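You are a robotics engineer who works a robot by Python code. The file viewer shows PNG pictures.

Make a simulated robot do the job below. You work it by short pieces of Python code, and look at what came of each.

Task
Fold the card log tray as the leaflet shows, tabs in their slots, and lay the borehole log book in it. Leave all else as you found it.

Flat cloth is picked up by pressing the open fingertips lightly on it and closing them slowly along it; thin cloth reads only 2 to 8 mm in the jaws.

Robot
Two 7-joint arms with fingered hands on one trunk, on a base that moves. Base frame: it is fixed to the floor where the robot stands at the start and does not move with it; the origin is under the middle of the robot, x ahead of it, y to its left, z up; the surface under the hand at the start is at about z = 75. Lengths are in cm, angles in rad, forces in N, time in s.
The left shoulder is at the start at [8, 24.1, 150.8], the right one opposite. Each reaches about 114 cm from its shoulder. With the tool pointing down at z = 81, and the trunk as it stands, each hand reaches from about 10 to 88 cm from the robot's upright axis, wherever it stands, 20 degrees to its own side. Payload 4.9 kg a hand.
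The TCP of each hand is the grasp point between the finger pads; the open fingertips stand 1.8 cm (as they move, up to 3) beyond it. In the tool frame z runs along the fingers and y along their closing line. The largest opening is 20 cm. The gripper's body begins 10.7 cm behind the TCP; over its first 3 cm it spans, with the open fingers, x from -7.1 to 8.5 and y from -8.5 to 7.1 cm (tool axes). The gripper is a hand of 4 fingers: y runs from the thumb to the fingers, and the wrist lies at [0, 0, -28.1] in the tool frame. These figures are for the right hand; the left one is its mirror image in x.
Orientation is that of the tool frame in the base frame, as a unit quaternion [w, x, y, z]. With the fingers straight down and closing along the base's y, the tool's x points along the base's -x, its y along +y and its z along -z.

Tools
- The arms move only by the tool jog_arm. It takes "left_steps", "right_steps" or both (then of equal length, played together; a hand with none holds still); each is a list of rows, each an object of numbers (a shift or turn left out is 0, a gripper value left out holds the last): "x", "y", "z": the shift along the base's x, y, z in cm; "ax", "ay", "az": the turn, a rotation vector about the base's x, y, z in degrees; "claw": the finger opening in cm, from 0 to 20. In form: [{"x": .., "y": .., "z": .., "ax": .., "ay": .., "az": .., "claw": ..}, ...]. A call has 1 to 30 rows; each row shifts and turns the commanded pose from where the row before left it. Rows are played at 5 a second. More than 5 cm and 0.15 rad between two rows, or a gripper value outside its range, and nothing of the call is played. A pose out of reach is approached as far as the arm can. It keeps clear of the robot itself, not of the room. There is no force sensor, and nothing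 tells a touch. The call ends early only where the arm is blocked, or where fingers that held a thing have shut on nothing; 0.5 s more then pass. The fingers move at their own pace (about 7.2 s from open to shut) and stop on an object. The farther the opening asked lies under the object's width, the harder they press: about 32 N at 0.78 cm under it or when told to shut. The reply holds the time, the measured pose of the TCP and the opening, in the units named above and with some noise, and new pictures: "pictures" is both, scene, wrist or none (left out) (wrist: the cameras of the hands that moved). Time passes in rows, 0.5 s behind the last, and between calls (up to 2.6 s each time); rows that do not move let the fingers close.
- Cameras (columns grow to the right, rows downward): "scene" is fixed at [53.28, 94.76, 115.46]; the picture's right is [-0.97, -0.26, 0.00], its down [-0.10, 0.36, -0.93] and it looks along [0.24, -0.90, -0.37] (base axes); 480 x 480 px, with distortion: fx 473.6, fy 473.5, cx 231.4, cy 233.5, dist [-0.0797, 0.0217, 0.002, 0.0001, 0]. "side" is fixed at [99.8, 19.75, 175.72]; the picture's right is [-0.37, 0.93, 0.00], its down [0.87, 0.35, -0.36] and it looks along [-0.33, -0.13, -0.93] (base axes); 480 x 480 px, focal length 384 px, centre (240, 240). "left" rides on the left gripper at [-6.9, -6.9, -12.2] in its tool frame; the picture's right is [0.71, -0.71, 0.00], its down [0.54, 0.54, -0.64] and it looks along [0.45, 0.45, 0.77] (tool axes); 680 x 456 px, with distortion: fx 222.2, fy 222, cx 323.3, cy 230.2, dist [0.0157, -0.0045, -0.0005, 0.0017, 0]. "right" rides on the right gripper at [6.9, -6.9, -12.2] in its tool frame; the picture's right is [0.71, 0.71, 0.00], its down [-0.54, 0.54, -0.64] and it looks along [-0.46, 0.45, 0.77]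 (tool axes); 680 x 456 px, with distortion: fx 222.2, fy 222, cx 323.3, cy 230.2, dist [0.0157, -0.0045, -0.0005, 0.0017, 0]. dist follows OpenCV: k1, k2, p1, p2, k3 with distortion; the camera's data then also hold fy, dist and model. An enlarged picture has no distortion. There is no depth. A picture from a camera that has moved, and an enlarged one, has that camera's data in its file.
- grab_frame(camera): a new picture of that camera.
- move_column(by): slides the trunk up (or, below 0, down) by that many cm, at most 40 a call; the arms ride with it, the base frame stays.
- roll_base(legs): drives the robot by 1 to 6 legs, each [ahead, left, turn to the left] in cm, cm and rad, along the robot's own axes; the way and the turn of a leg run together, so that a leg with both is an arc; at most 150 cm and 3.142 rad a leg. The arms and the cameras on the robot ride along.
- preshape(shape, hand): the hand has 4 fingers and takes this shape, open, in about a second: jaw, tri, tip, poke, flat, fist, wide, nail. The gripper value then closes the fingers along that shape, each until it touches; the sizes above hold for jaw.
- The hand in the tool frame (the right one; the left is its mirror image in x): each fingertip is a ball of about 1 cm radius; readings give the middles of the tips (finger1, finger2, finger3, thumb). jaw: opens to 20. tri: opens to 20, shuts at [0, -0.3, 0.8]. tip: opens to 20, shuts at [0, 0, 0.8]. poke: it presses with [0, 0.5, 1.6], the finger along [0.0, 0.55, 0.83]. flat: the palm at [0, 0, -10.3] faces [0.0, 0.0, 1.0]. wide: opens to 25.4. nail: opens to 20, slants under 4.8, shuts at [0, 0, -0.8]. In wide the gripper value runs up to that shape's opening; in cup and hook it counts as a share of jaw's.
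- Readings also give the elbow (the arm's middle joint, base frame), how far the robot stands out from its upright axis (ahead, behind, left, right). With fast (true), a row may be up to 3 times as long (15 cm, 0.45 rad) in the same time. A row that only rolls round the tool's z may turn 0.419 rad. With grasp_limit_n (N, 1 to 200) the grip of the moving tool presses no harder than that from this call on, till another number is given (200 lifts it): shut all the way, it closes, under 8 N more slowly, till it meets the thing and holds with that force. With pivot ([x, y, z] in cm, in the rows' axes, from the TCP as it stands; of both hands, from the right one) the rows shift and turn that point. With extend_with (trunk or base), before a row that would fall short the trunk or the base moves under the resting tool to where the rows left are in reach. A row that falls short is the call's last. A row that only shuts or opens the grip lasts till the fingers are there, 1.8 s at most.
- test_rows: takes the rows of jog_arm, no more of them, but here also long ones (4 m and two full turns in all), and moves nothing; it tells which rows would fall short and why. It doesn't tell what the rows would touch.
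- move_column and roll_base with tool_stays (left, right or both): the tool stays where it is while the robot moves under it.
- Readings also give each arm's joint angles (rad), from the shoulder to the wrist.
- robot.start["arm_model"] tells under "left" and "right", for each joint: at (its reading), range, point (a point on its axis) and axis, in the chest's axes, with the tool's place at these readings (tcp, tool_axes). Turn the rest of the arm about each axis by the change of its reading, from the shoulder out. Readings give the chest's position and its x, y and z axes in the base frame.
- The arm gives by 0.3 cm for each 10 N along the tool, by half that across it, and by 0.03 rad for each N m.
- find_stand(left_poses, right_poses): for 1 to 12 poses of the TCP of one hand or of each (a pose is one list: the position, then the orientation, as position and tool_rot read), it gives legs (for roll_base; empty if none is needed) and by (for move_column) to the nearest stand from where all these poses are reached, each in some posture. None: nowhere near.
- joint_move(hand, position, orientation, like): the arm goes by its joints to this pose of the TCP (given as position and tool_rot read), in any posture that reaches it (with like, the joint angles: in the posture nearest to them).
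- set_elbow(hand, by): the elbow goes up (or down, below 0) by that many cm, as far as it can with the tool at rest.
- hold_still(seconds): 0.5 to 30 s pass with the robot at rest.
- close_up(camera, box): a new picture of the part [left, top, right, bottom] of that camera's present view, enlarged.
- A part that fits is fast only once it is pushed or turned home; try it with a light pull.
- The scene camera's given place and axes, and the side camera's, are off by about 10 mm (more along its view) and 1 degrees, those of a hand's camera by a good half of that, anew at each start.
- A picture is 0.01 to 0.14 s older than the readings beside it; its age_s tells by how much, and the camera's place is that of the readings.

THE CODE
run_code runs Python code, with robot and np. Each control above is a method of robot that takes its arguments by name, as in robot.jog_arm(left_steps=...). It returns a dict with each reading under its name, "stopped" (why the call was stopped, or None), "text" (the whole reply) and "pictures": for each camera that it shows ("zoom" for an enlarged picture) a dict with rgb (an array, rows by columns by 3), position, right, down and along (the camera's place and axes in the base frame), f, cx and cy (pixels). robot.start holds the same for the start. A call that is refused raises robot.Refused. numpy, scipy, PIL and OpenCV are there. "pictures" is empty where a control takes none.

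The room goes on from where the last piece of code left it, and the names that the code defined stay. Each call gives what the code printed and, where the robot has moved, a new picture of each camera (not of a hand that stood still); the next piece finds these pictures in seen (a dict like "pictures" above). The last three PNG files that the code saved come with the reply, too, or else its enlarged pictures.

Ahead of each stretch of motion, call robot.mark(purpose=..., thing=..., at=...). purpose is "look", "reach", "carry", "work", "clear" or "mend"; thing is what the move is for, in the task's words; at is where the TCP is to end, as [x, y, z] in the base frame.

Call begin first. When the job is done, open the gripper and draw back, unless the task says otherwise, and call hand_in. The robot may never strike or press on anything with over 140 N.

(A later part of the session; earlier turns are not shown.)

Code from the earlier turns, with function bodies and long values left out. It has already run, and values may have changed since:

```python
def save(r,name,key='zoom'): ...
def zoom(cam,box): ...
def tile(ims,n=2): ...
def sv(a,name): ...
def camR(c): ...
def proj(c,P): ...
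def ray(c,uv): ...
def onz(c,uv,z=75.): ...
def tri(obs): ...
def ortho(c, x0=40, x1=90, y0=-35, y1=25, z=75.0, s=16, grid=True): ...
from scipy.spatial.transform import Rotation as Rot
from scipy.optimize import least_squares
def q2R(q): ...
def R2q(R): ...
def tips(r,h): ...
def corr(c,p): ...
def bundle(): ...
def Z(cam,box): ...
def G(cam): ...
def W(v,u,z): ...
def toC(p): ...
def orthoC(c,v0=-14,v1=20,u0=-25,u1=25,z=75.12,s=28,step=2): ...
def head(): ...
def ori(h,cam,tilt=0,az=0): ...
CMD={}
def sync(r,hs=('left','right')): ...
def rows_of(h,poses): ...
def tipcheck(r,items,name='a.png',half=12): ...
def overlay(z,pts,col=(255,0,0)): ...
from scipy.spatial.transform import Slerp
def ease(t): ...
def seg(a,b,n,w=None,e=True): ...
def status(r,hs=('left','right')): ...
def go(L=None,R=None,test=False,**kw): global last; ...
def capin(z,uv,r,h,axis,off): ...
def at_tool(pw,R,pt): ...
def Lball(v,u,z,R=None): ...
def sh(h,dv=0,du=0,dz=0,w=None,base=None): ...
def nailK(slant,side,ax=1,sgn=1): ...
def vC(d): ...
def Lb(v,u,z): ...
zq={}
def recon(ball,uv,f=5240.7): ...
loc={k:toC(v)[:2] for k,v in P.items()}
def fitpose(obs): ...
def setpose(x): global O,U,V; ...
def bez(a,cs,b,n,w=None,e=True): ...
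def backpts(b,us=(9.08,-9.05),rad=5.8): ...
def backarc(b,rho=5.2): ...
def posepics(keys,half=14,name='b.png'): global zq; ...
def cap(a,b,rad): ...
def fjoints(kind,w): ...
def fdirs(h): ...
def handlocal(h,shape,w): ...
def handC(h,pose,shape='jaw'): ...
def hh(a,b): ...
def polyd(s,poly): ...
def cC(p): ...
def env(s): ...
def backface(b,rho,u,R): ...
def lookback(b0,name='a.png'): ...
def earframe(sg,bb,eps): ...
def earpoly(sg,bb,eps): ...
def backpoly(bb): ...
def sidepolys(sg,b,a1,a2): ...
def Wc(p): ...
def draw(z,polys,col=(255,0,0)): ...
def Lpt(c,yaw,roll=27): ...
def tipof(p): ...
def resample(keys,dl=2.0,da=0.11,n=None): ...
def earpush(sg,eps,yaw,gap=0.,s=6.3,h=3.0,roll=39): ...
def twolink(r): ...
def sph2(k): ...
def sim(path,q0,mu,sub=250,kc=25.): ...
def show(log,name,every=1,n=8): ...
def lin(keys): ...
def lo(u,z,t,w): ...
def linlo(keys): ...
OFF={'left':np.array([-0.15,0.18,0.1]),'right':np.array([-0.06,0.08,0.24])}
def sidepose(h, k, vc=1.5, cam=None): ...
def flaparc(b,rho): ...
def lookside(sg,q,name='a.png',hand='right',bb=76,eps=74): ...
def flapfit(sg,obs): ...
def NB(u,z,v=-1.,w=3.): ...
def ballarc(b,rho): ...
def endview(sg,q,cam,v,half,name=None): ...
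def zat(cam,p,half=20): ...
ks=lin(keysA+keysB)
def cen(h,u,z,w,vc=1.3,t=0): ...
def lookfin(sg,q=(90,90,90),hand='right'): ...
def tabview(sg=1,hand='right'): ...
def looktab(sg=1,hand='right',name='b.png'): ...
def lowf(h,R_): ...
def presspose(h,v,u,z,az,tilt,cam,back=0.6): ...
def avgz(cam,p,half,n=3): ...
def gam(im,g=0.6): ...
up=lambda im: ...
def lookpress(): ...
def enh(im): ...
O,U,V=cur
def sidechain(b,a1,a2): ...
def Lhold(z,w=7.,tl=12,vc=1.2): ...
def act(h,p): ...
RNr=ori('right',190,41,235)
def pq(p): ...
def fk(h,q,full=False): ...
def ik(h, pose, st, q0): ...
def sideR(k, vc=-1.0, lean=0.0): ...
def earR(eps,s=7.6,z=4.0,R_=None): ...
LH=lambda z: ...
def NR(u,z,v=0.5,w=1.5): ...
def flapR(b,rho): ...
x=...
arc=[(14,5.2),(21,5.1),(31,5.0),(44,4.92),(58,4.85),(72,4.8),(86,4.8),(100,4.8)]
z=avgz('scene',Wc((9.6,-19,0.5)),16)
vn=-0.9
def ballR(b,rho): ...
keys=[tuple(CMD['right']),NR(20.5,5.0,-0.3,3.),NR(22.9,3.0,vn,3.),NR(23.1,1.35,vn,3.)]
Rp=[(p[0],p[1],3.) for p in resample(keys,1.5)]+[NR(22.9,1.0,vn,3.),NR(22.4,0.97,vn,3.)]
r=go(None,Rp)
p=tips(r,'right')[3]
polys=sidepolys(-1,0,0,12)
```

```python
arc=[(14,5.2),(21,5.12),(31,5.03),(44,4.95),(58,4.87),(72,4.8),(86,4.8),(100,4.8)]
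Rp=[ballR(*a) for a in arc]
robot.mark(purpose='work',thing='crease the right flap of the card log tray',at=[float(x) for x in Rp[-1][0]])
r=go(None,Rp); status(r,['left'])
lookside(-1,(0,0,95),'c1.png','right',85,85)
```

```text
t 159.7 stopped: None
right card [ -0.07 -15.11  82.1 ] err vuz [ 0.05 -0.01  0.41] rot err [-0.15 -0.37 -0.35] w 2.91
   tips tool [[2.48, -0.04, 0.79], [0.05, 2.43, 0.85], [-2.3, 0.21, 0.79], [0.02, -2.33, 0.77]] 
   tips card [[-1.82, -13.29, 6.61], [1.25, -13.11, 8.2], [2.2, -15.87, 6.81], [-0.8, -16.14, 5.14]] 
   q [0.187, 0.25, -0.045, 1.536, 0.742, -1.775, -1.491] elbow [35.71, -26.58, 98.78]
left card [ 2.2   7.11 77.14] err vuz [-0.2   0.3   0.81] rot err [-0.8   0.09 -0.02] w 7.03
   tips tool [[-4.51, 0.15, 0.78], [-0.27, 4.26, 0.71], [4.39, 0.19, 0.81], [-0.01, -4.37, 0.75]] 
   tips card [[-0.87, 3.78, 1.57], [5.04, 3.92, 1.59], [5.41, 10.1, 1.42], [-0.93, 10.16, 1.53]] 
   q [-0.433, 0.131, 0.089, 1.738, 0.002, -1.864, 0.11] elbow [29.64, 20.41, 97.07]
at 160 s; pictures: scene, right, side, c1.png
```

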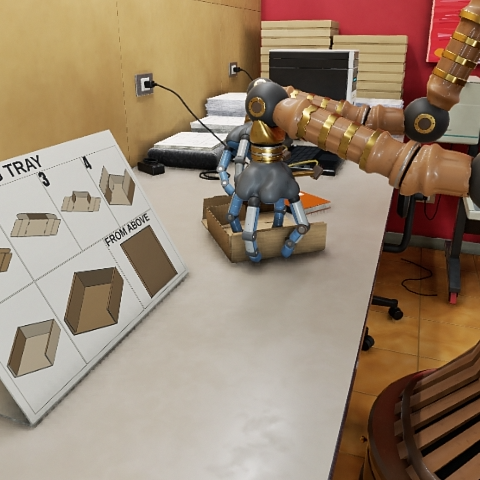

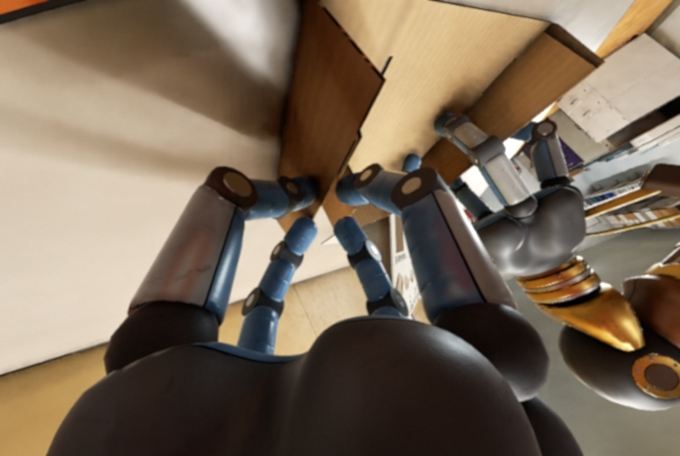

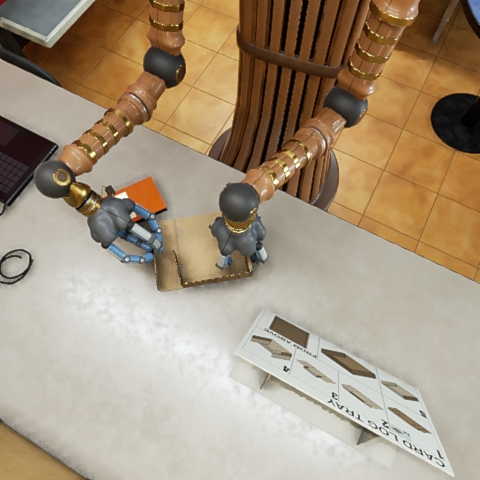

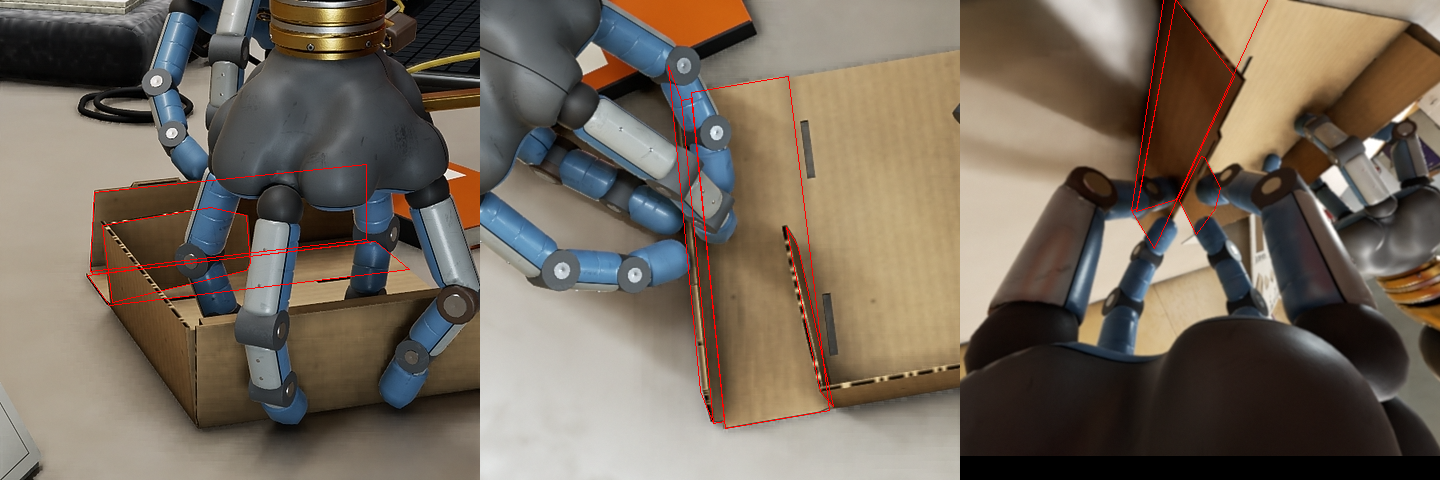

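```python
OFF['right']=np.array([-0.08,0.06,0.15])
def sideR(k,vc=-0.3,lean=8.):
    p,R_,w=sidepose('right',k,vc); zt=R_[:,2]; ax=np.cross(zt,V); ax/=np.linalg.norm(ax)
    return (p-zt*0.7071*(w/2+1)*np.sin(np.radians(lean)),Rot.from_rotvec(ax*np.radians(lean)).as_matrix()@R_,w)
for a0 in (34,41):
    lg=sim([np.array(lo(*k)) for k in ks],(0,0,a0),0.8)
    print(a0,[(i,*np.round(l[0]).astype(int).tolist(),round(l[1],1)) for i,l in enumerate(lg) if i%2==0 and i<28])
k1=(24.6,1.9,26,3.0)
keys=[tuple(CMD['right']),ballR(85,5.3),ballR(60,5.6)]
Rp=resample(keys,1.5)[:]
mid=(Wc((0,-21.5,4.9)),Slerp([0,1],Rot.from_matrix([RNr,sideR(k1)[1]]))(0.5).as_matrix(),3.)
Rp=resample(keys+[mid,sideR(k1)],1.6)
for p in Rp:
    a=handC('right',act('right',p)); print(cC(p[0]).round(2),[polyd(a[a[:,4]==i],sidepolys(-1,0,0,41)[2]).min().round(2) for i in range(4)],env(a))
go(None,Rp+[sideR(k) for k in ks[2:20]],test=True)
```

```text
34 [(0, 0, 0, 34, np.float64(0.0)), (2, 0, 1, 42, np.float64(4.3)), (4, 0, 12, 48, np.float64(1.4)), (6, 8, 16, 50, np.float64(1.5)), (8, 15, 25, 58, np.float64(1.9)), (10, 28, 32, 63, np.float64(2.5)), (12, 44, 39, 67, np.float64(3.1)), (14, 64, 28, 57, np.float64(2.1)), (16, 80, 21, 51, np.float64(1.7)), (18, 90, 24, 53, np.float64(1.9)), (20, 92, 34, 62, np.float64(2.5)), (22, 91, 47, 72, np.float64(2.8)), (24, 88, 60, 76, np.float64(3.4)), (26, 87, 66, 81, np.float64(4.4))]
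41 [(0, 0, 0, 41, np.float64(0.0)), (2, 0, 2, 43, np.float64(0.3)), (4, 0, 9, 51, np.float64(1.0)), (6, 6, 14, 56, np.float64(1.3)), (8, 14, 22, 63, np.float64(1.6)), (10, 26, 29, 68, np.float64(2.3)), (12, 43, 36, 72, np.float64(2.8)), (14, 63, 25, 62, np.float64(1.9)), (16, 76, 19, 58, np.float64(2.3)), (18, 87, 23, 59, np.float64(2.1)), (20, 90, 32, 67, np.float64(2.2)), (22, 90, 42, 77, np.float64(2.6)), (24, 88, 54, 82, np.float64(3.5)), (26, 87, 60, 87, np.float64(4.4))]
[ -0.08 -16.03   7.24] [np.float64(4.96), np.float64(6.29), np.float64(3.07), np.float64(0.7)] {'leaf': 29.6, 'book': 5.4, 'table': 4.13}
[ -0.06 -17.43   7.2 ] [np.float64(4.01), np.float64(5.34), np.float64(2.19), np.float64(0.45)] {'leaf': 30.7, 'book': 5.1, 'table': 4.09}
[ -0.06 -19.05   6.73] [np.float64(2.61), np.float64(3.91), np.float64(0.92), np.float64(-0.34)] {'leaf': 31.9, 'book': 4.5, 'table': 3.61}
[  0.   -20.53   5.7 ] [np.float64(1.0), np.float64(2.07), np.float64(0.73), np.float64(0.43)] {'leaf': 32.6, 'book': 4.0, 'table': 2.62}
[ -0.02 -21.82   4.67] [np.float64(-0.46), np.float64(0.47), np.float64(1.78), np.float64(1.9)] {'leaf': 33.0, 'book': 3.9, 'table': 1.66}
[ -0.12 -22.85   3.94] [np.float64(-0.4), np.float64(-0.13), np.float64(3.0), np.float64(3.06)] {'leaf': 33.4, 'book': 3.9, 'table': 1.03}
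[ -0.22 -23.53   3.47] [np.float64(0.21), np.float64(0.46), np.float64(3.87), np.float64(3.82)] {'leaf': 33.7, 'book': 3.9, 'table': 0.63}
every row is in reach
right
at 160 s; pictures: scene, side
```

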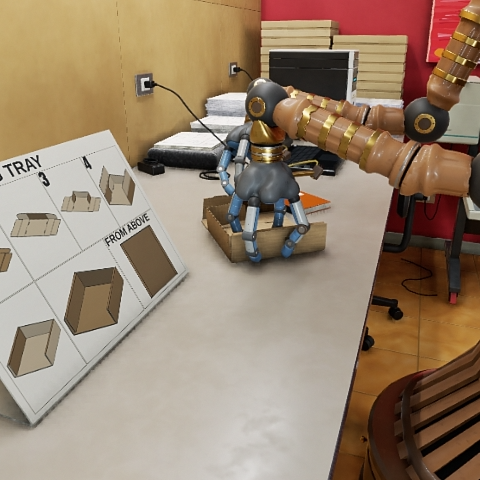

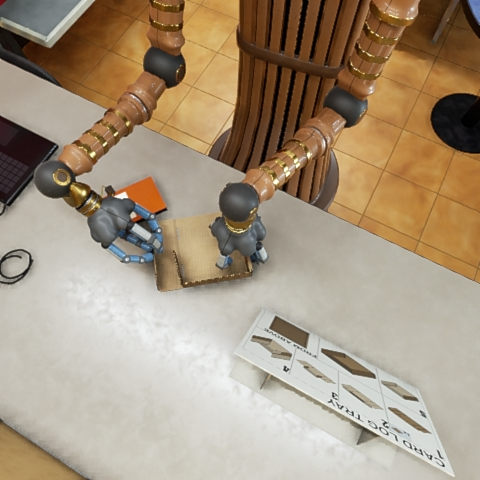

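```python
k1=(24.9,1.75,24,3.0)
mid=(Wc((0,-22.7,6.1)),Slerp([0,1],Rot.from_matrix([RNr,sideR(k1)[1]]))(0.5).as_matrix(),3.)
Rp=resample(keys+[mid,sideR(k1)],1.6)
cl=[polyd(handC('right',act('right',p)),sidepolys(-1,0,0,41)[2]).min().round(2) for p in Rp]; print(cl)
if min(cl[4:])>0.1:
    robot.mark(purpose='reach',thing='outside of the right flap of the card log tray',at=[float(x) for x in Rp[-1][0]])
    r=go(None,Rp); status(r,['left'])
    polys=sidepolys(-1,0,0,41)
    sv(tile([draw(zat('scene',Wc((9.6,-18,2)),20),polys),draw(zat('side',Wc((9.6,-16,2)),20),polys),draw(zat('side',Wc((-8,-14,1)),20),polys)],3),'c2.png')
```

```text
[np.float64(0.7), np.float64(0.54), np.float64(-0.21), np.float64(0.6), np.float64(0.67), np.float64(0.7), np.float64(0.36), np.float64(0.4)]
t 162.0 stopped: None
right card [ -0.03 -23.7   78.23] err vuz [0.19 0.07 0.11] rot err [-0.01 -0.03  0.43] w 2.97
   tips tool [[2.48, -0.04, 0.79], [0.07, 2.46, 0.77], [-2.39, -0.04, 0.84], [0.0, -2.45, 0.87]] 
   tips card [[-1.7, -21.72, 3.14], [1.73, -21.84, 3.63], [1.74, -25.01, 2.13], [-1.62, -24.85, 1.67]] 
   q [0.206, 0.449, -0.099, 1.258, 0.471, -1.827, -1.332] elbow [43.38, -28.12, 102.52]
left card [ 2.23  7.07 77.18] err vuz [-0.17  0.26  0.85] rot err [-0.75 -0.16  0.14] w 7.05
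   tips tool [[-4.52, 0.04, 0.79], [0.05, 4.49, 0.85], [4.53, 0.01, 0.8], [0.05, -4.48, 0.83]] 
   tips card [[-0.91, 3.8, 1.6], [5.47, 3.95, 1.5], [5.4, 10.29, 1.48], [-0.94, 10.23, 1.47]] 
   q [-0.433, 0.129, 0.089, 1.744, 0.0, -1.862, 0.113] elbow [29.73, 20.44, 97.08]
at 162 s; pictures: scene, right, side, c2.png
```

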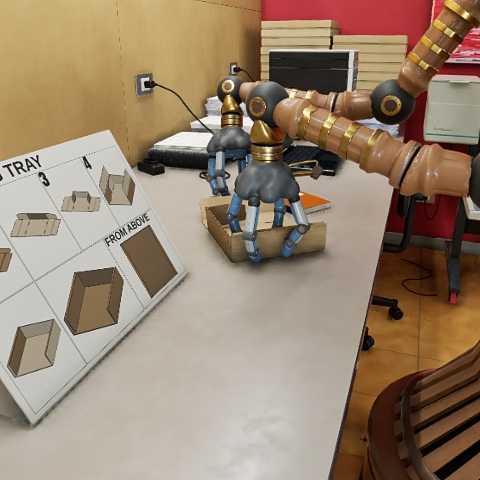

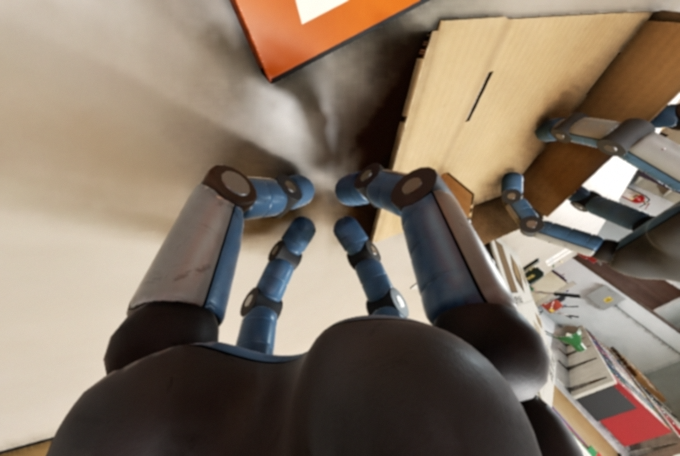

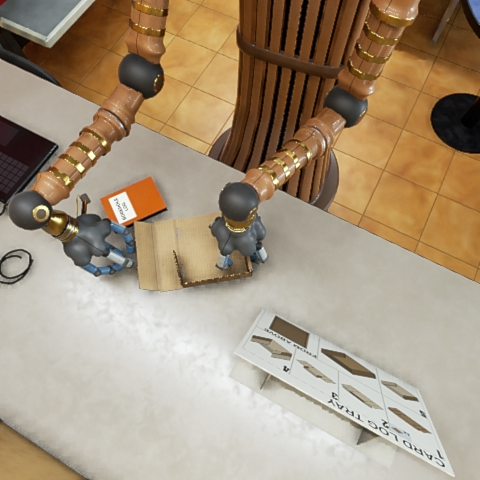

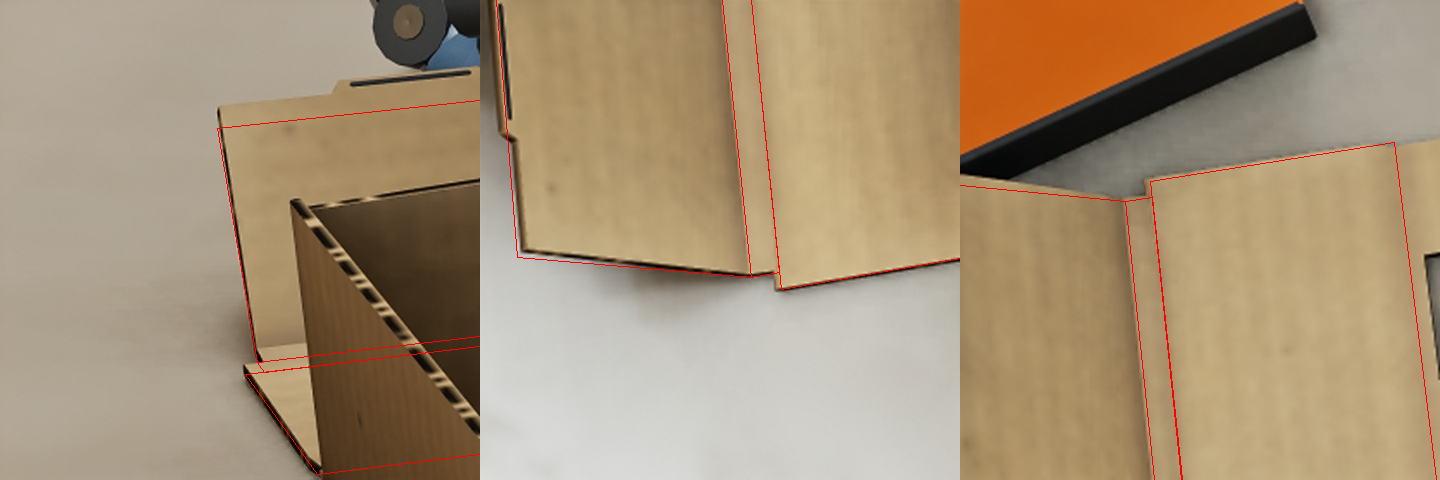

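```python
ksR=[np.array(k1)]+ks[2:]
for mu in (0.5,0.8,1.1):
    lg=sim([np.array(lo(*k)) for k in ksR],(0,0,45),mu)
    print(mu,[(i+1,*np.round(l[0]).astype(int).tolist(),float(round(l[1],1))) for i,l in enumerate(lg) if i%2==1 and i<28])
```

```text
0.5 [(2, 0, 0, 45, 0.0), (4, 1, 7, 52, 0.7), (6, 9, 11, 56, 0.9), (8, 16, 19, 64, 1.4), (10, 28, 27, 69, 2.2), (12, 43, 34, 74, 2.6), (14, 54, 25, 71, 2.4), (16, 76, 17, 62, 2.7), (18, 87, 21, 62, 2.6), (20, 88, 30, 71, 2.6), (22, 88, 39, 81, 2.9), (24, 87, 49, 87, 3.3), (26, 86, 54, 93, 3.6), (28, 85, 59, 97, 4.1)]
0.8 [(2, 0, 0, 45, 0.0), (4, 0, 7, 53, 0.8), (6, 5, 13, 58, 1.1), (8, 13, 21, 66, 1.5), (10, 25, 28, 70, 2.1), (12, 42, 34, 74, 2.6), (14, 62, 24, 64, 1.8), (16, 76, 16, 62, 3.1), (18, 87, 21, 62, 2.4), (20, 88, 30, 70, 2.3), (22, 88, 40, 80, 2.8), (24, 88, 50, 86, 3.6), (26, 86, 56, 91, 4.6), (28, 85, 59, 97, 5.6)]
1.1 [(2, 0, 0, 45, 0.0), (4, 0, 7, 54, 1.1), (6, 4, 14, 59, 1.2), (8, 12, 21, 66, 1.5), (10, 24, 28, 71, 2.1), (12, 41, 34, 74, 2.5), (14, 61, 24, 65, 1.9), (16, 76, 18, 60, 2.2), (18, 87, 21, 61, 1.9), (20, 92, 29, 68, 2.4), (22, 92, 40, 78, 2.9), (24, 88, 52, 84, 3.2), (26, 87, 59, 88, 4.9), (28, 86, 62, 94, 6.7)]
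at 162 s; pictures: none, as the robot has not moved
```

```python
Rp=[sideR(k) for k in ks[2:13]]
print([ (env(handC('right',act('right',p)))['book'],env(handC('right',act('right',p)))['table']) for p in Rp])
robot.mark(purpose='work',thing='raise the right wall of the card log tray',at=[float(x) for x in Rp[-1][0]])
r=go(None,Rp); status(r,['left'])
lookside(-1,(42,34,74),'c3.png','right',85,85)
```

```text
[(3.7, 0.63), (3.3, 0.58), (2.8, 0.53), (2.3, 0.5), (1.6, 0.48), (1.1, 0.47), (1.2, 0.48), (1.4, 0.5), (1.6, 0.51), (2.0, 0.74), (2.4, 0.96)]
t 164.6 stopped: None
right card [ -0.38 -14.28  80.2 ] err vuz [-0.16  0.05  0.17] rot err [-0.25  0.03  0.43] w 6.65
   tips tool [[4.62, 0.11, 0.88], [0.1, 4.18, 0.75], [-4.15, 0.06, 0.9], [-0.03, -4.34, 0.8]] 
   tips card [[-3.43, -11.56, 7.68], [2.58, -12.53, 7.85], [2.7, -15.2, 2.57], [-3.29, -14.69, 2.06]] 
   q [0.143, 0.555, 0.087, 0.834, 0.874, -1.988, -1.339] elbow [47.84, -28.22, 105.33]
left card [ 2.38  7.18 77.17] err vuz [-0.01  0.38  0.84] rot err [-0.77 -0.32  0.3 ] w 7.11
   tips tool [[-4.52, 0.04, 0.79], [0.03, 4.4, 0.81], [4.53, 0.01, 0.8], [0.05, -4.48, 0.83]] 
   tips card [[-0.74, 3.91, 1.58], [5.56, 4.12, 1.55], [5.55, 10.41, 1.47], [-0.79, 10.33, 1.45]] 
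   q [-0.435, 0.126, 0.089, 1.747, 0.0, -1.859, 0.117] elbow [29.73, 20.44, 97.08]
at 165 s; pictures: scene, right, side, c3.png
```

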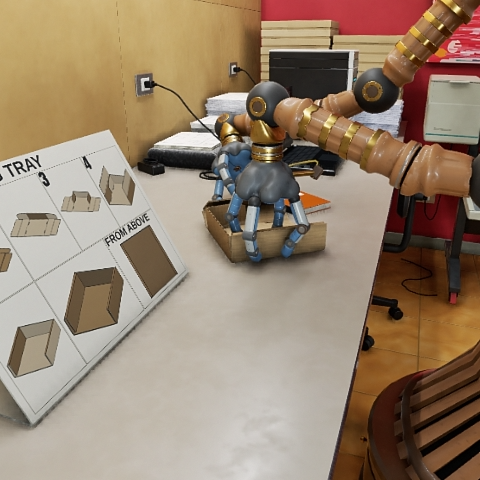

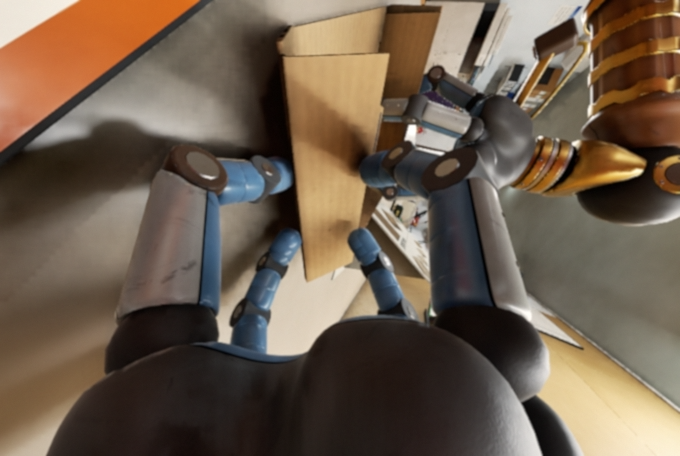

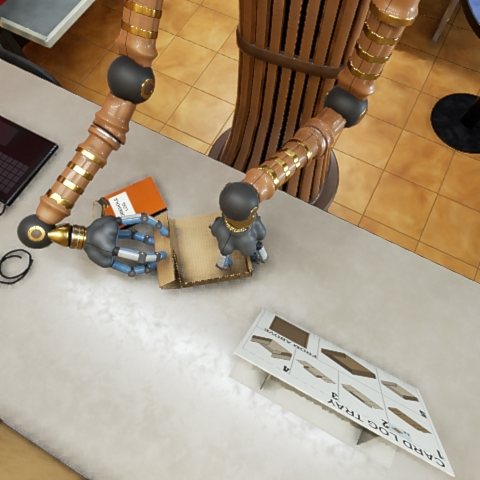

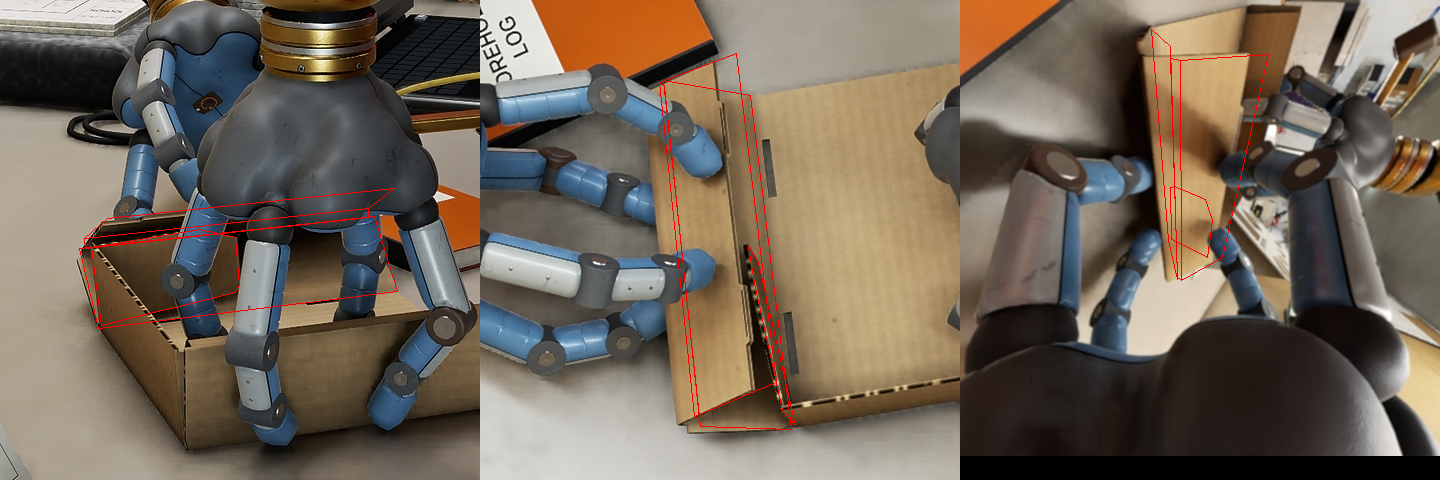

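```python
za=avgz('scene',Wc((9.6,-12,4)),20); zb=avgz('side',Wc((9.6,-12,4)),20); zc=zat('right',Wc((-9.8,-12.5,4.5)),70)
sv(tile([za,zb,zc],3),'c4.png')
```

```text
at 165 s; pictures: none, as the robot has not moved
```

View /workdir/runs/start0/c4.png

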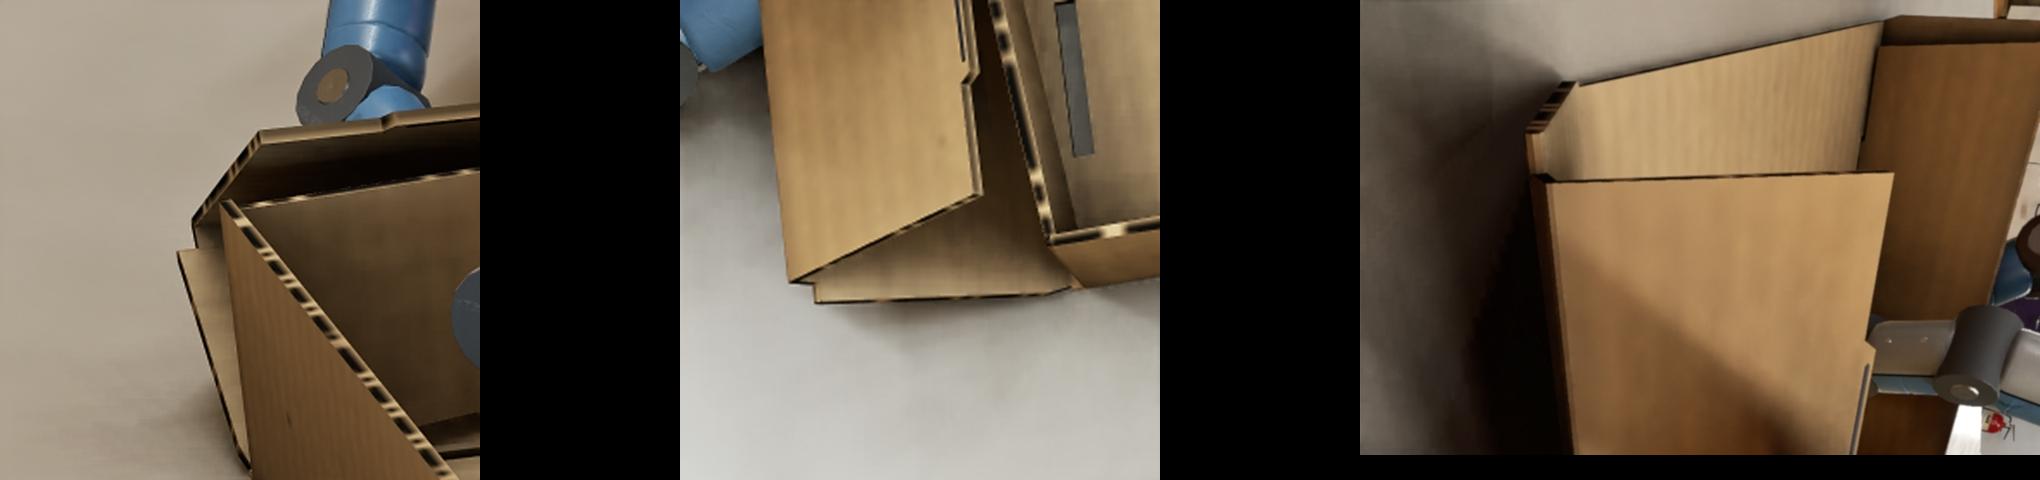

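```python
def fitside(obs,q0,sg=-1):
    def res(x):
        ch=sidechain(*x[:3]); out=[]
        for z,i,v,uv in obs: out+=list((proj(z,Wc((v+x[4],sg*ch[i][0]+x[3],ch[i][1])))[0]-uv)*((Wc((v,sg*ch[i][0],ch[i][1]))-z['position'])@z['along'])/z['f'])
        return out+[0.3*x[3],0.3*x[4]]
    s=least_squares(res,list(q0)+[0,0]); print('q',s.x.round(2),'res',s.fun.round(2)); print(np.round(sidechain(*s.x[:3]),2).tolist()); return s.x
x=fitside([(za,1,10.3,(180,255)),(za,2,9.9,(194,220)),(za,3,9.58,(259,137)),(zb,1,10.3,(135,302)),(zb,2,9.9,(112,282)),(zb,3,9.58,(299,195)),(zc,1,-10.3,(175,133)),(zc,2,-9.9,(183,178)),(zc,3,-9.58,(531,173))],(35,30,80))
print(np.round(earpoly(-1,85,85),2))
```

```text
q [28.85 21.94 93.96 -0.07 -0.11] res [ 0.05 -0.02  0.04  0.06  0.12 -0.02  0.04 -0.08 -0.   -0.08 -0.04 -0.1  -0.05  0.12  0.06  0.14 -0.1   0.1  -0.02 -0.03]
[[9.35, 0.16], [14.45, 2.97], [14.85, 3.46], [10.26, 6.7]]
[[10.18 -9.05  0.46]
 [ 0.95 -9.86  1.27]
 [ 0.63 -9.89  1.7 ]
 [ 0.92 -9.89  5.01]
 [ 3.45 -9.68  5.87]
 [10.63 -9.05  5.69]]
at 165 s; pictures: none, as the robot has not moved
```

```python
Rp=[sideR(k,vc,ln) for k,vc,ln in zip(ks[13:18],(-.3,-.4,-.5,-.6,-.7),(9,10,11,12,12))]
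for p in Rp:
    a=handC('right',act('right',p)); print(env(a),hh(a,handC('left',act('left',sh('left',dz=0.6)))))
t=robot.test_rows(right_steps=rows_of('right',Rp))['text']; print(t[:80])
if t.startswith('every row'):
    robot.mark(purpose='work',thing='raise the right wall of the card log tray',at=[float(x) for x in Rp[-1][0]])
    r=go(None,Rp); status(r,['left'])
    lookside(-1,(85,12,75),'c5.png','right',85,90)
    za=avgz('scene',Wc((9.6,-9,6)),34); zb=avgz('side',Wc((9.6,-9,6)),24); zc=G('right')
    sv(tile([za,zb,zc],3),'c6.png')
```

```text
{'leaf': 26.8, 'book': 2.8, 'table': 1.66} (9.88, 0, 0)
{'leaf': 26.3, 'book': 3.1, 'table': 2.35} (9.12, 0, 0)
{'leaf': 25.8, 'book': 3.5, 'table': 2.73} (8.2, 0, 0)
{'leaf': 25.3, 'book': 4.0, 'table': 3.12} (7.3, 0, 0)
{'leaf': 24.6, 'book': 4.5, 'table': 3.19} (6.14, 0, 0)
every row is in reach
right fingertips at the last pose, as now bent (base frame
t 166.2 stopped: None
right card [ -0.71 -10.26  82.63] err vuz [-0.09 -0.14  0.31] rot err [-0.01 -0.29  0.3 ] w 6.44
   tips tool [[4.09, -0.03, 0.73], [0.1, 4.18, 0.75], [-4.15, 0.06, 0.9], [-0.02, -4.05, 0.77]] 
   tips card [[-3.43, -7.41, 9.11], [2.24, -8.19, 10.02], [2.4, -11.91, 5.41], [-3.32, -11.1, 4.7]] 
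   q [0.061, 0.34, 0.079, 1.335, 0.846, -1.957, -1.15] elbow [39.59, -25.36, 100.09]
left card [ 2.39  7.2  77.2 ] err vuz [-0.    0.39  0.87] rot err [-0.7  -0.41  0.3 ] w 6.95
   tips tool [[-4.58, -0.06, 0.79], [-0.09, 4.58, 0.76], [4.43, 0.02, 0.8], [0.05, -4.48, 0.83]] 
   tips card [[-0.84, 3.95, 1.61], [5.61, 3.93, 1.64], [5.5, 10.35, 1.5], [-0.78, 10.35, 1.48]] 
   q [-0.435, 0.126, 0.089, 1.745, -0.002, -1.859, 0.117] elbow [29.73, 20.44, 97.08]
at 166 s; pictures: scene, right, side, c5.png
```

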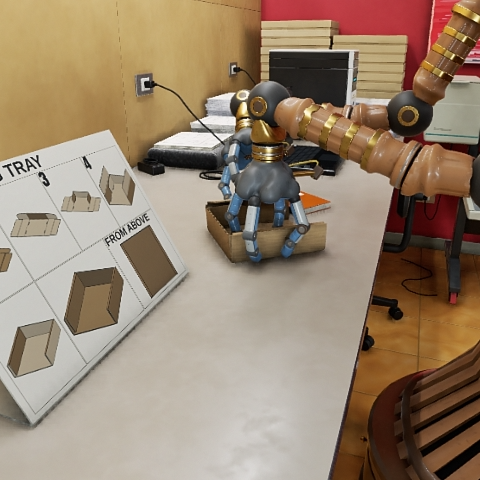

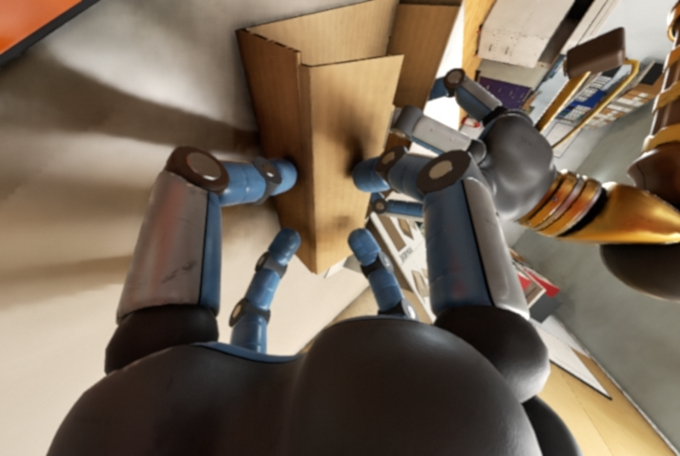

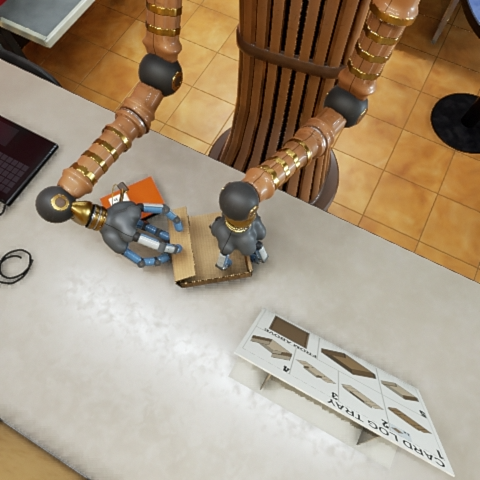

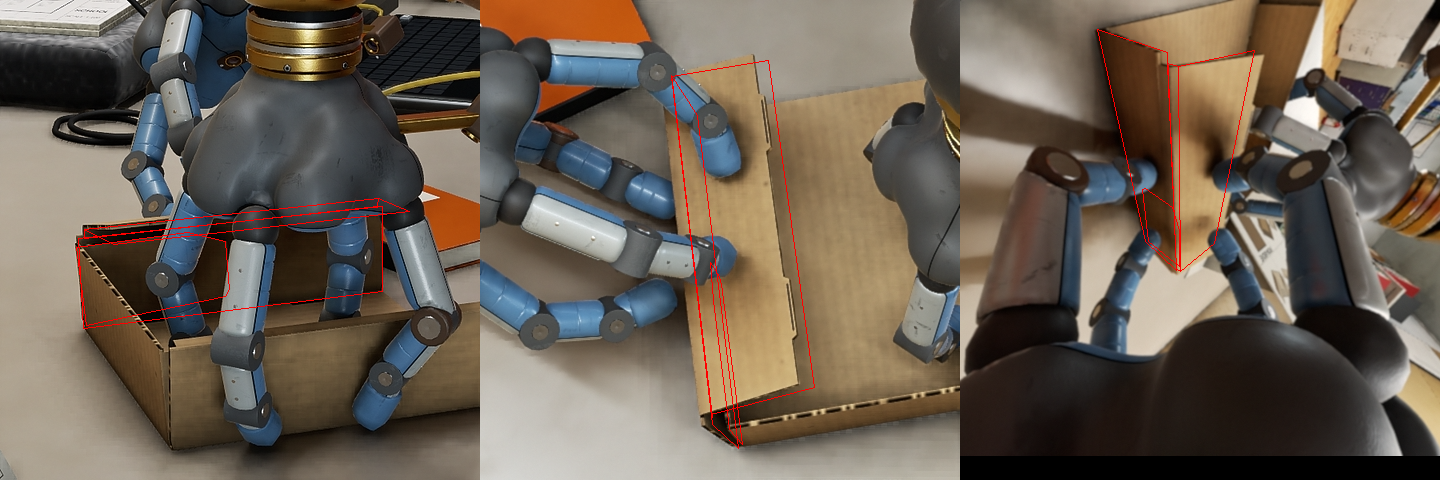

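```python
OFF['right']=np.array([-0.09,-0.06,0.25])
def poseF(k,vf=-3.4,lean=12.):
    R_=sideR(k,0,lean)[1]; w=float(k[3])
    return (at_tool(Wc(np.array([vf,-k[0],k[1]])-OFF['right']),R_,[0,-(w/2+0.96),0.8]),R_,w)
kr=[(10.8,4.5,42.5,6.5),(10.7,4.4,35,7.),(10.65,4.35,27,7.),(10.6,4.3,19,7.),(10.6,4.15,11,7.),(10.6,4.0,4,7.),(10.6,3.6,1,7.)]
lns=(12,13,14,15,16,17,18)
Rp=[poseF(k,-3.4,l) for k,l in zip(kr,lns)]
Lnow=(np.array(r['left_position']),q2R(r['left_tool_rot']),7.)
for p in Rp:
    a=handC('right',act('right',p)); 
    f=lambda t:polyd(a[(a[:,4]==0)|(a[:,4]==1)],sidepolys(-1,89,t*0.35,t*0.65)[2]).min()
    ts=np.arange(180,70,-1.); t=next(t for t in ts if f(t)<0)
    print(cC(p[0]).round(2),env(a),hh(a,handC('left',Lnow)),'flap',t,[polyd(a[a[:,4]==i],sidepolys(-1,89,t*0.35,t*0.65)[2]).min().round(2) for i in range(6)])
print([round(np.linalg.norm([x['ax'],x['ay'],x['az']]),1) for x in rows_of('right',Rp)])
t=robot.test_rows(right_steps=rows_of('right',Rp))['text']; print(t[:80])
```

```text
[-0.56 -9.49  7.29] {'leaf': 24.1, 'book': 5.1, 'table': 3.21} (5.44, 0, 0) flap 79.0 [np.float64(-0.01), np.float64(1.31), np.float64(1.6), np.float64(1.5), np.float64(9.81), np.float64(10.11)]
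[-0.42 -8.91  7.18] {'leaf': 23.3, 'book': 5.6, 'table': 3.1} (4.56, 0, 0) flap 88.0 [np.float64(-0.06), np.float64(1.38), np.float64(1.45), np.float64(1.53), np.float64(9.33), np.float64(9.58)]
[-0.44 -8.48  6.9 ] {'leaf': 22.9, 'book': 6.1, 'table': 3.07} (4.19, 0, 0) flap 99.0 [np.float64(-0.07), np.float64(1.4), np.float64(1.27), np.float64(1.54), np.float64(8.88), np.float64(9.14)]
[-0.47 -8.08  6.58] {'leaf': 22.4, 'book': 6.6, 'table': 3.07} (3.44, 1, 4) flap 109.0 [np.float64(-0.08), np.float64(1.44), np.float64(1.05), np.float64(1.52), np.float64(8.45), np.float64(8.75)]
[-0.5  -7.76  6.11] {'leaf': 21.7, 'book': 6.9, 'table': 2.91} (2.24, 1, 4) flap 120.0 [np.float64(-0.02), np.float64(1.5), np.float64(0.87), np.float64(1.54), np.float64(7.98), np.float64(8.32)]
[-0.53 -7.51  5.65] {'leaf': 21.1, 'book': 7.0, 'table': 2.71} (1.46, 1, 4) flap 128.0 [np.float64(-0.05), np.float64(1.52), np.float64(0.7), np.float64(1.52), np.float64(7.55), np.float64(7.95)]
[-0.56 -7.42  5.14] {'leaf': 20.8, 'book': 6.8, 'table': 2.29} (1.24, 1, 4) flap 132.0 [np.float64(-0.08), np.float64(1.38), np.float64(0.73), np.float64(1.56), np.float64(6.99), np.float64(7.48)]
[np.float64(7.5), np.float64(7.6), np.float64(8.1), np.float64(8.1), np.float64(8.1), np.float64(7.1), np.float64(3.2)]
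every row is in reach
right fingertips at the last pose, as now bent (base frame
at 166 s; pictures: scene, side
```

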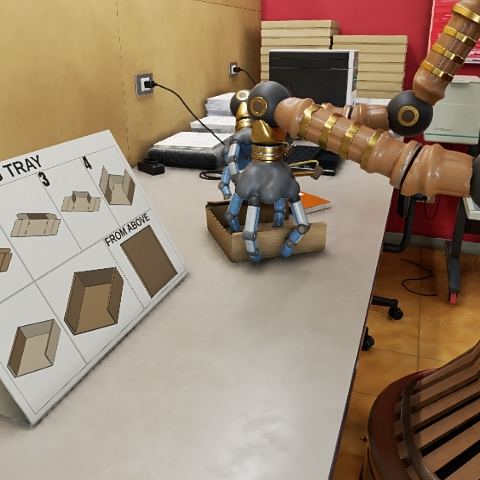

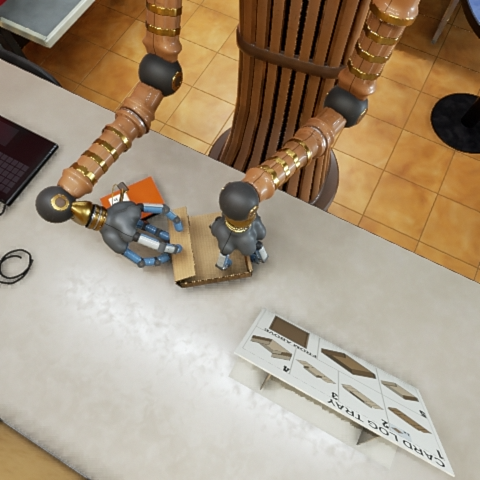

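```python
kr=[(10.8,4.5,42.5,6.5),(10.7,4.4,35,6.85),(10.65,4.35,27,6.85),(10.6,4.3,19,6.85),(10.6,4.15,11,6.85),(10.6,4.0,4,6.85),(10.6,3.7,1,6.4)]
Rp=[poseF(k,-3.4,l) for k,l in zip(kr,lns)]
robot.mark(purpose='work',thing='roll the right flap of the card log tray over its ear',at=[float(x) for x in Rp[-1][0]])
r=go(None,Rp); status(r,['left'])
za=avgz('scene',Wc((9.6,-8,4)),24); zb=avgz('side',Wc((9.6,-8,4)),20); zc=G('right')
polys=sidepolys(-1,89,42,90)+[earpoly(-1,85,90)]
sv(tile([draw(za,polys),draw(zb,polys),draw(zc,polys)],3),'c7.png')
```

```text
t 168.3 stopped: None
right card [-0.88 -7.84 79.79] err vuz [-0.12 -0.21 -0.23] rot err [-0.04  0.19  0.13] w 6.15
   tips tool [[3.69, 0.18, 0.75], [0.07, 2.11, -0.08], [-3.17, -0.19, 0.43], [-0.01, -3.38, 0.49]] 
   tips card [[-3.02, -5.08, 3.52], [0.46, -6.3, 5.49], [1.26, -10.21, 5.13], [-2.99, -10.22, 3.7]] 
   q [-0.091, 0.054, -0.154, 1.868, 0.113, -1.625, -1.059] elbow [27.05, -22.74, 96.59]
left card [ 2.39  7.14 77.18] err vuz [-0.    0.33  0.85] rot err [-0.42 -0.77 -0.02] w 6.99
   tips tool [[-4.33, -0.1, 0.81], [0.02, 4.68, 0.78], [4.49, -0.06, 0.78], [0.05, -4.48, 0.83]] 
   tips card [[-0.71, 4.12, 1.54], [5.75, 3.86, 1.62], [5.51, 10.37, 1.53], [-0.76, 10.31, 1.43]] 
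   q [-0.436, 0.126, 0.086, 1.747, -0.009, -1.855, 0.113] elbow [29.68, 20.17, 97.02]
at 168 s; pictures: scene, right, side
```

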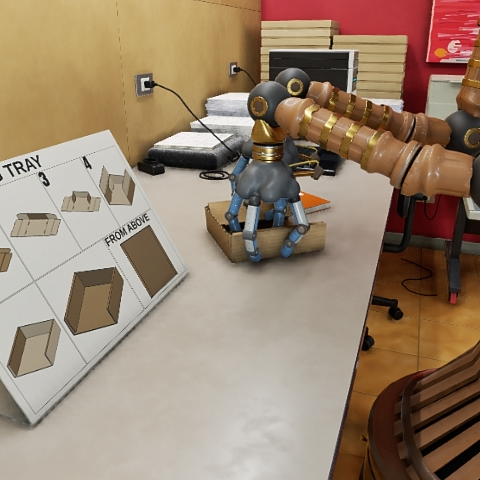

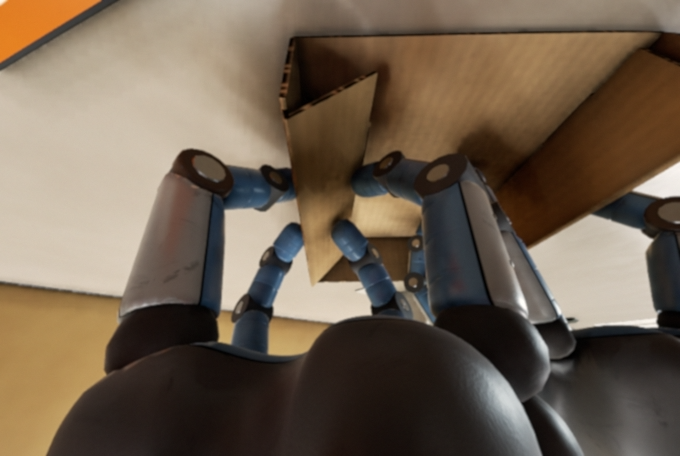

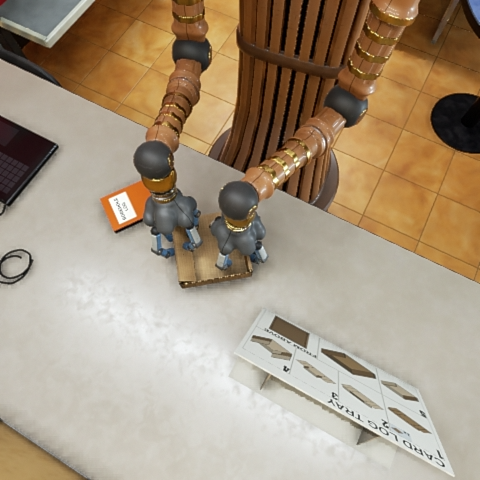

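View /workdir/runs/start0/c7.png

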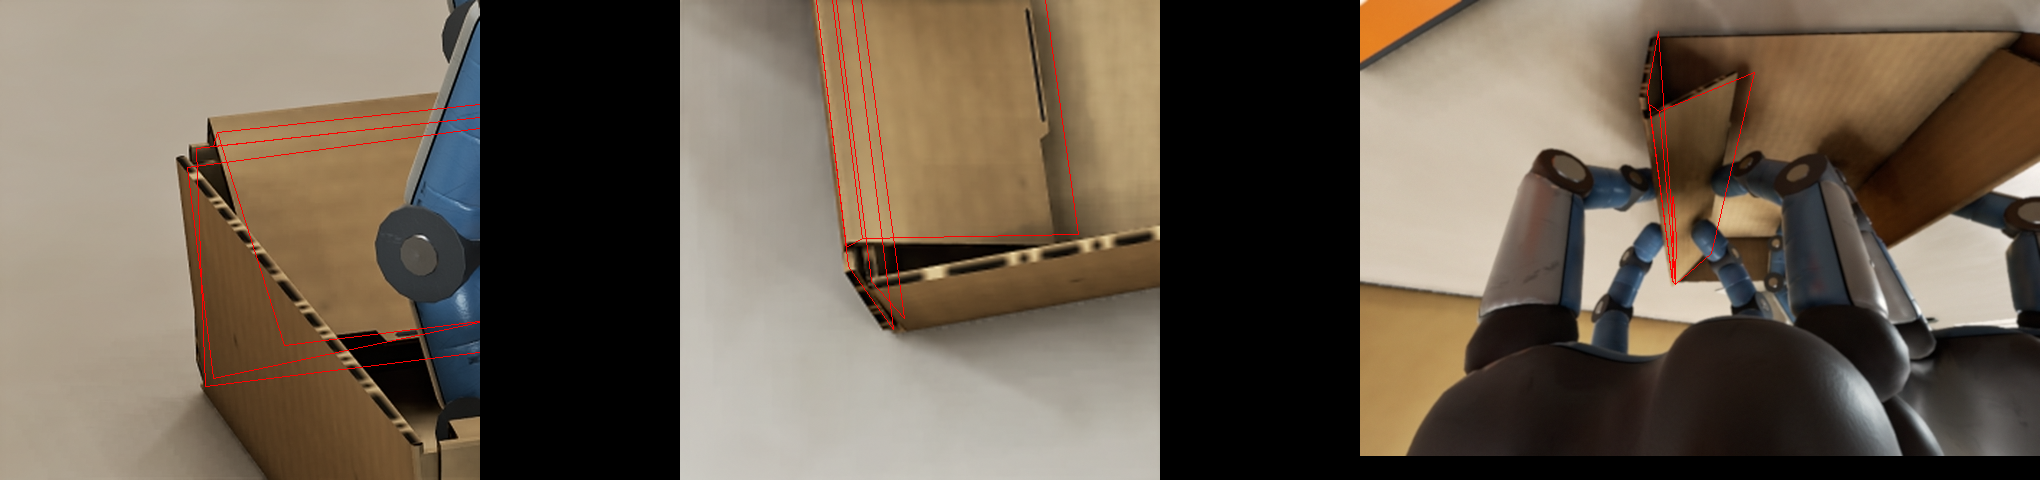

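```python
OFF['right']=np.array([-0.1,-0.12,-0.05])
def cenR(v,u,z,lean,w,t=0): return (Wc(np.array([v,-u,z])-OFF['right']),sideR((10,3,t,3),0,lean)[1],w)
end=cenR(-2.2,8.88,2.85,25,0.)
ws=[5.8,5.2,4.6,4.0,3.4,2.8,2.2,1.5,0.,0.]
Rp=seg(CMD['right'],end,8,e=False)+[end]*2; Rp=[(p[0],p[1],w) for p,w in zip(Rp,ws)]
print([env(handC('right',act('right',(p[0],p[1],max(p[2],2))))) for p in Rp[-3:]])
robot.mark(purpose='work',thing='fold the right flap down so that its tabs reach the slots',at=[float(x) for x in Rp[-1][0]])
r=go(None,Rp,grasp_limit_n=12); status(r,['left'])
def lookR(name,q=(90,70,110)):
    global za,zb,zc,zd
    za=avgz('scene',Wc((9.6,-9,5.5)),12); zb=avgz('side',Wc((8,-8.5,3)),16); zc=zat('right',Wc((-8,-8.6,0.8)),70); zd=G('right')
    ze=zat('left',Wc((-5.4,-8.5,0.5)),50); zf=avgz('scene',Wc((-8,-8.5,2)),24)
    sv(tile([za,zb,zc,zd,ze,zf],3),name)
lookR('c8.png')
```

```text
[{'leaf': 24.3, 'book': 4.2, 'table': 0.2}, {'leaf': 24.3, 'book': 4.2, 'table': 0.2}, {'leaf': 24.3, 'book': 4.2, 'table': 0.2}]
t 170.9 stopped: None
right card [-1.99 -8.54 78.28] err vuz [0.11 0.22 0.53] rot err [ 0.2  -0.37  0.14] w 4.68
   tips tool [[2.5, 0.18, 0.43], [0.07, 2.09, 0.15], [-2.66, 0.15, 0.45], [-0.02, -2.55, 0.41]] 
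   tips card [[-3.29, -6.65, 2.34], [-0.64, -7.01, 3.91], [0.0, -10.31, 3.88], [-3.43, -10.37, 2.29]] 
   q [-0.065, -0.054, -0.127, 1.909, 0.145, -1.435, -1.129] elbow [22.39, -23.53, 95.94]
left card [ 2.4   7.14 77.16] err vuz [0.01 0.33 0.83] rot err [-0.65 -0.66 -0.18] w 7.11
   tips tool [[-4.51, 0.0, 0.8], [0.02, 4.68, 0.78], [4.45, 0.06, 0.8], [0.05, -4.48, 0.83]] 
   tips card [[-0.77, 3.92, 1.55], [5.74, 3.85, 1.59], [5.58, 10.24, 1.47], [-0.74, 10.31, 1.42]] 
   q [-0.435, 0.127, 0.087, 1.742, -0.005, -1.854, 0.112] elbow [29.64, 20.22, 97.01]
at 171 s; pictures: scene, right, side
```

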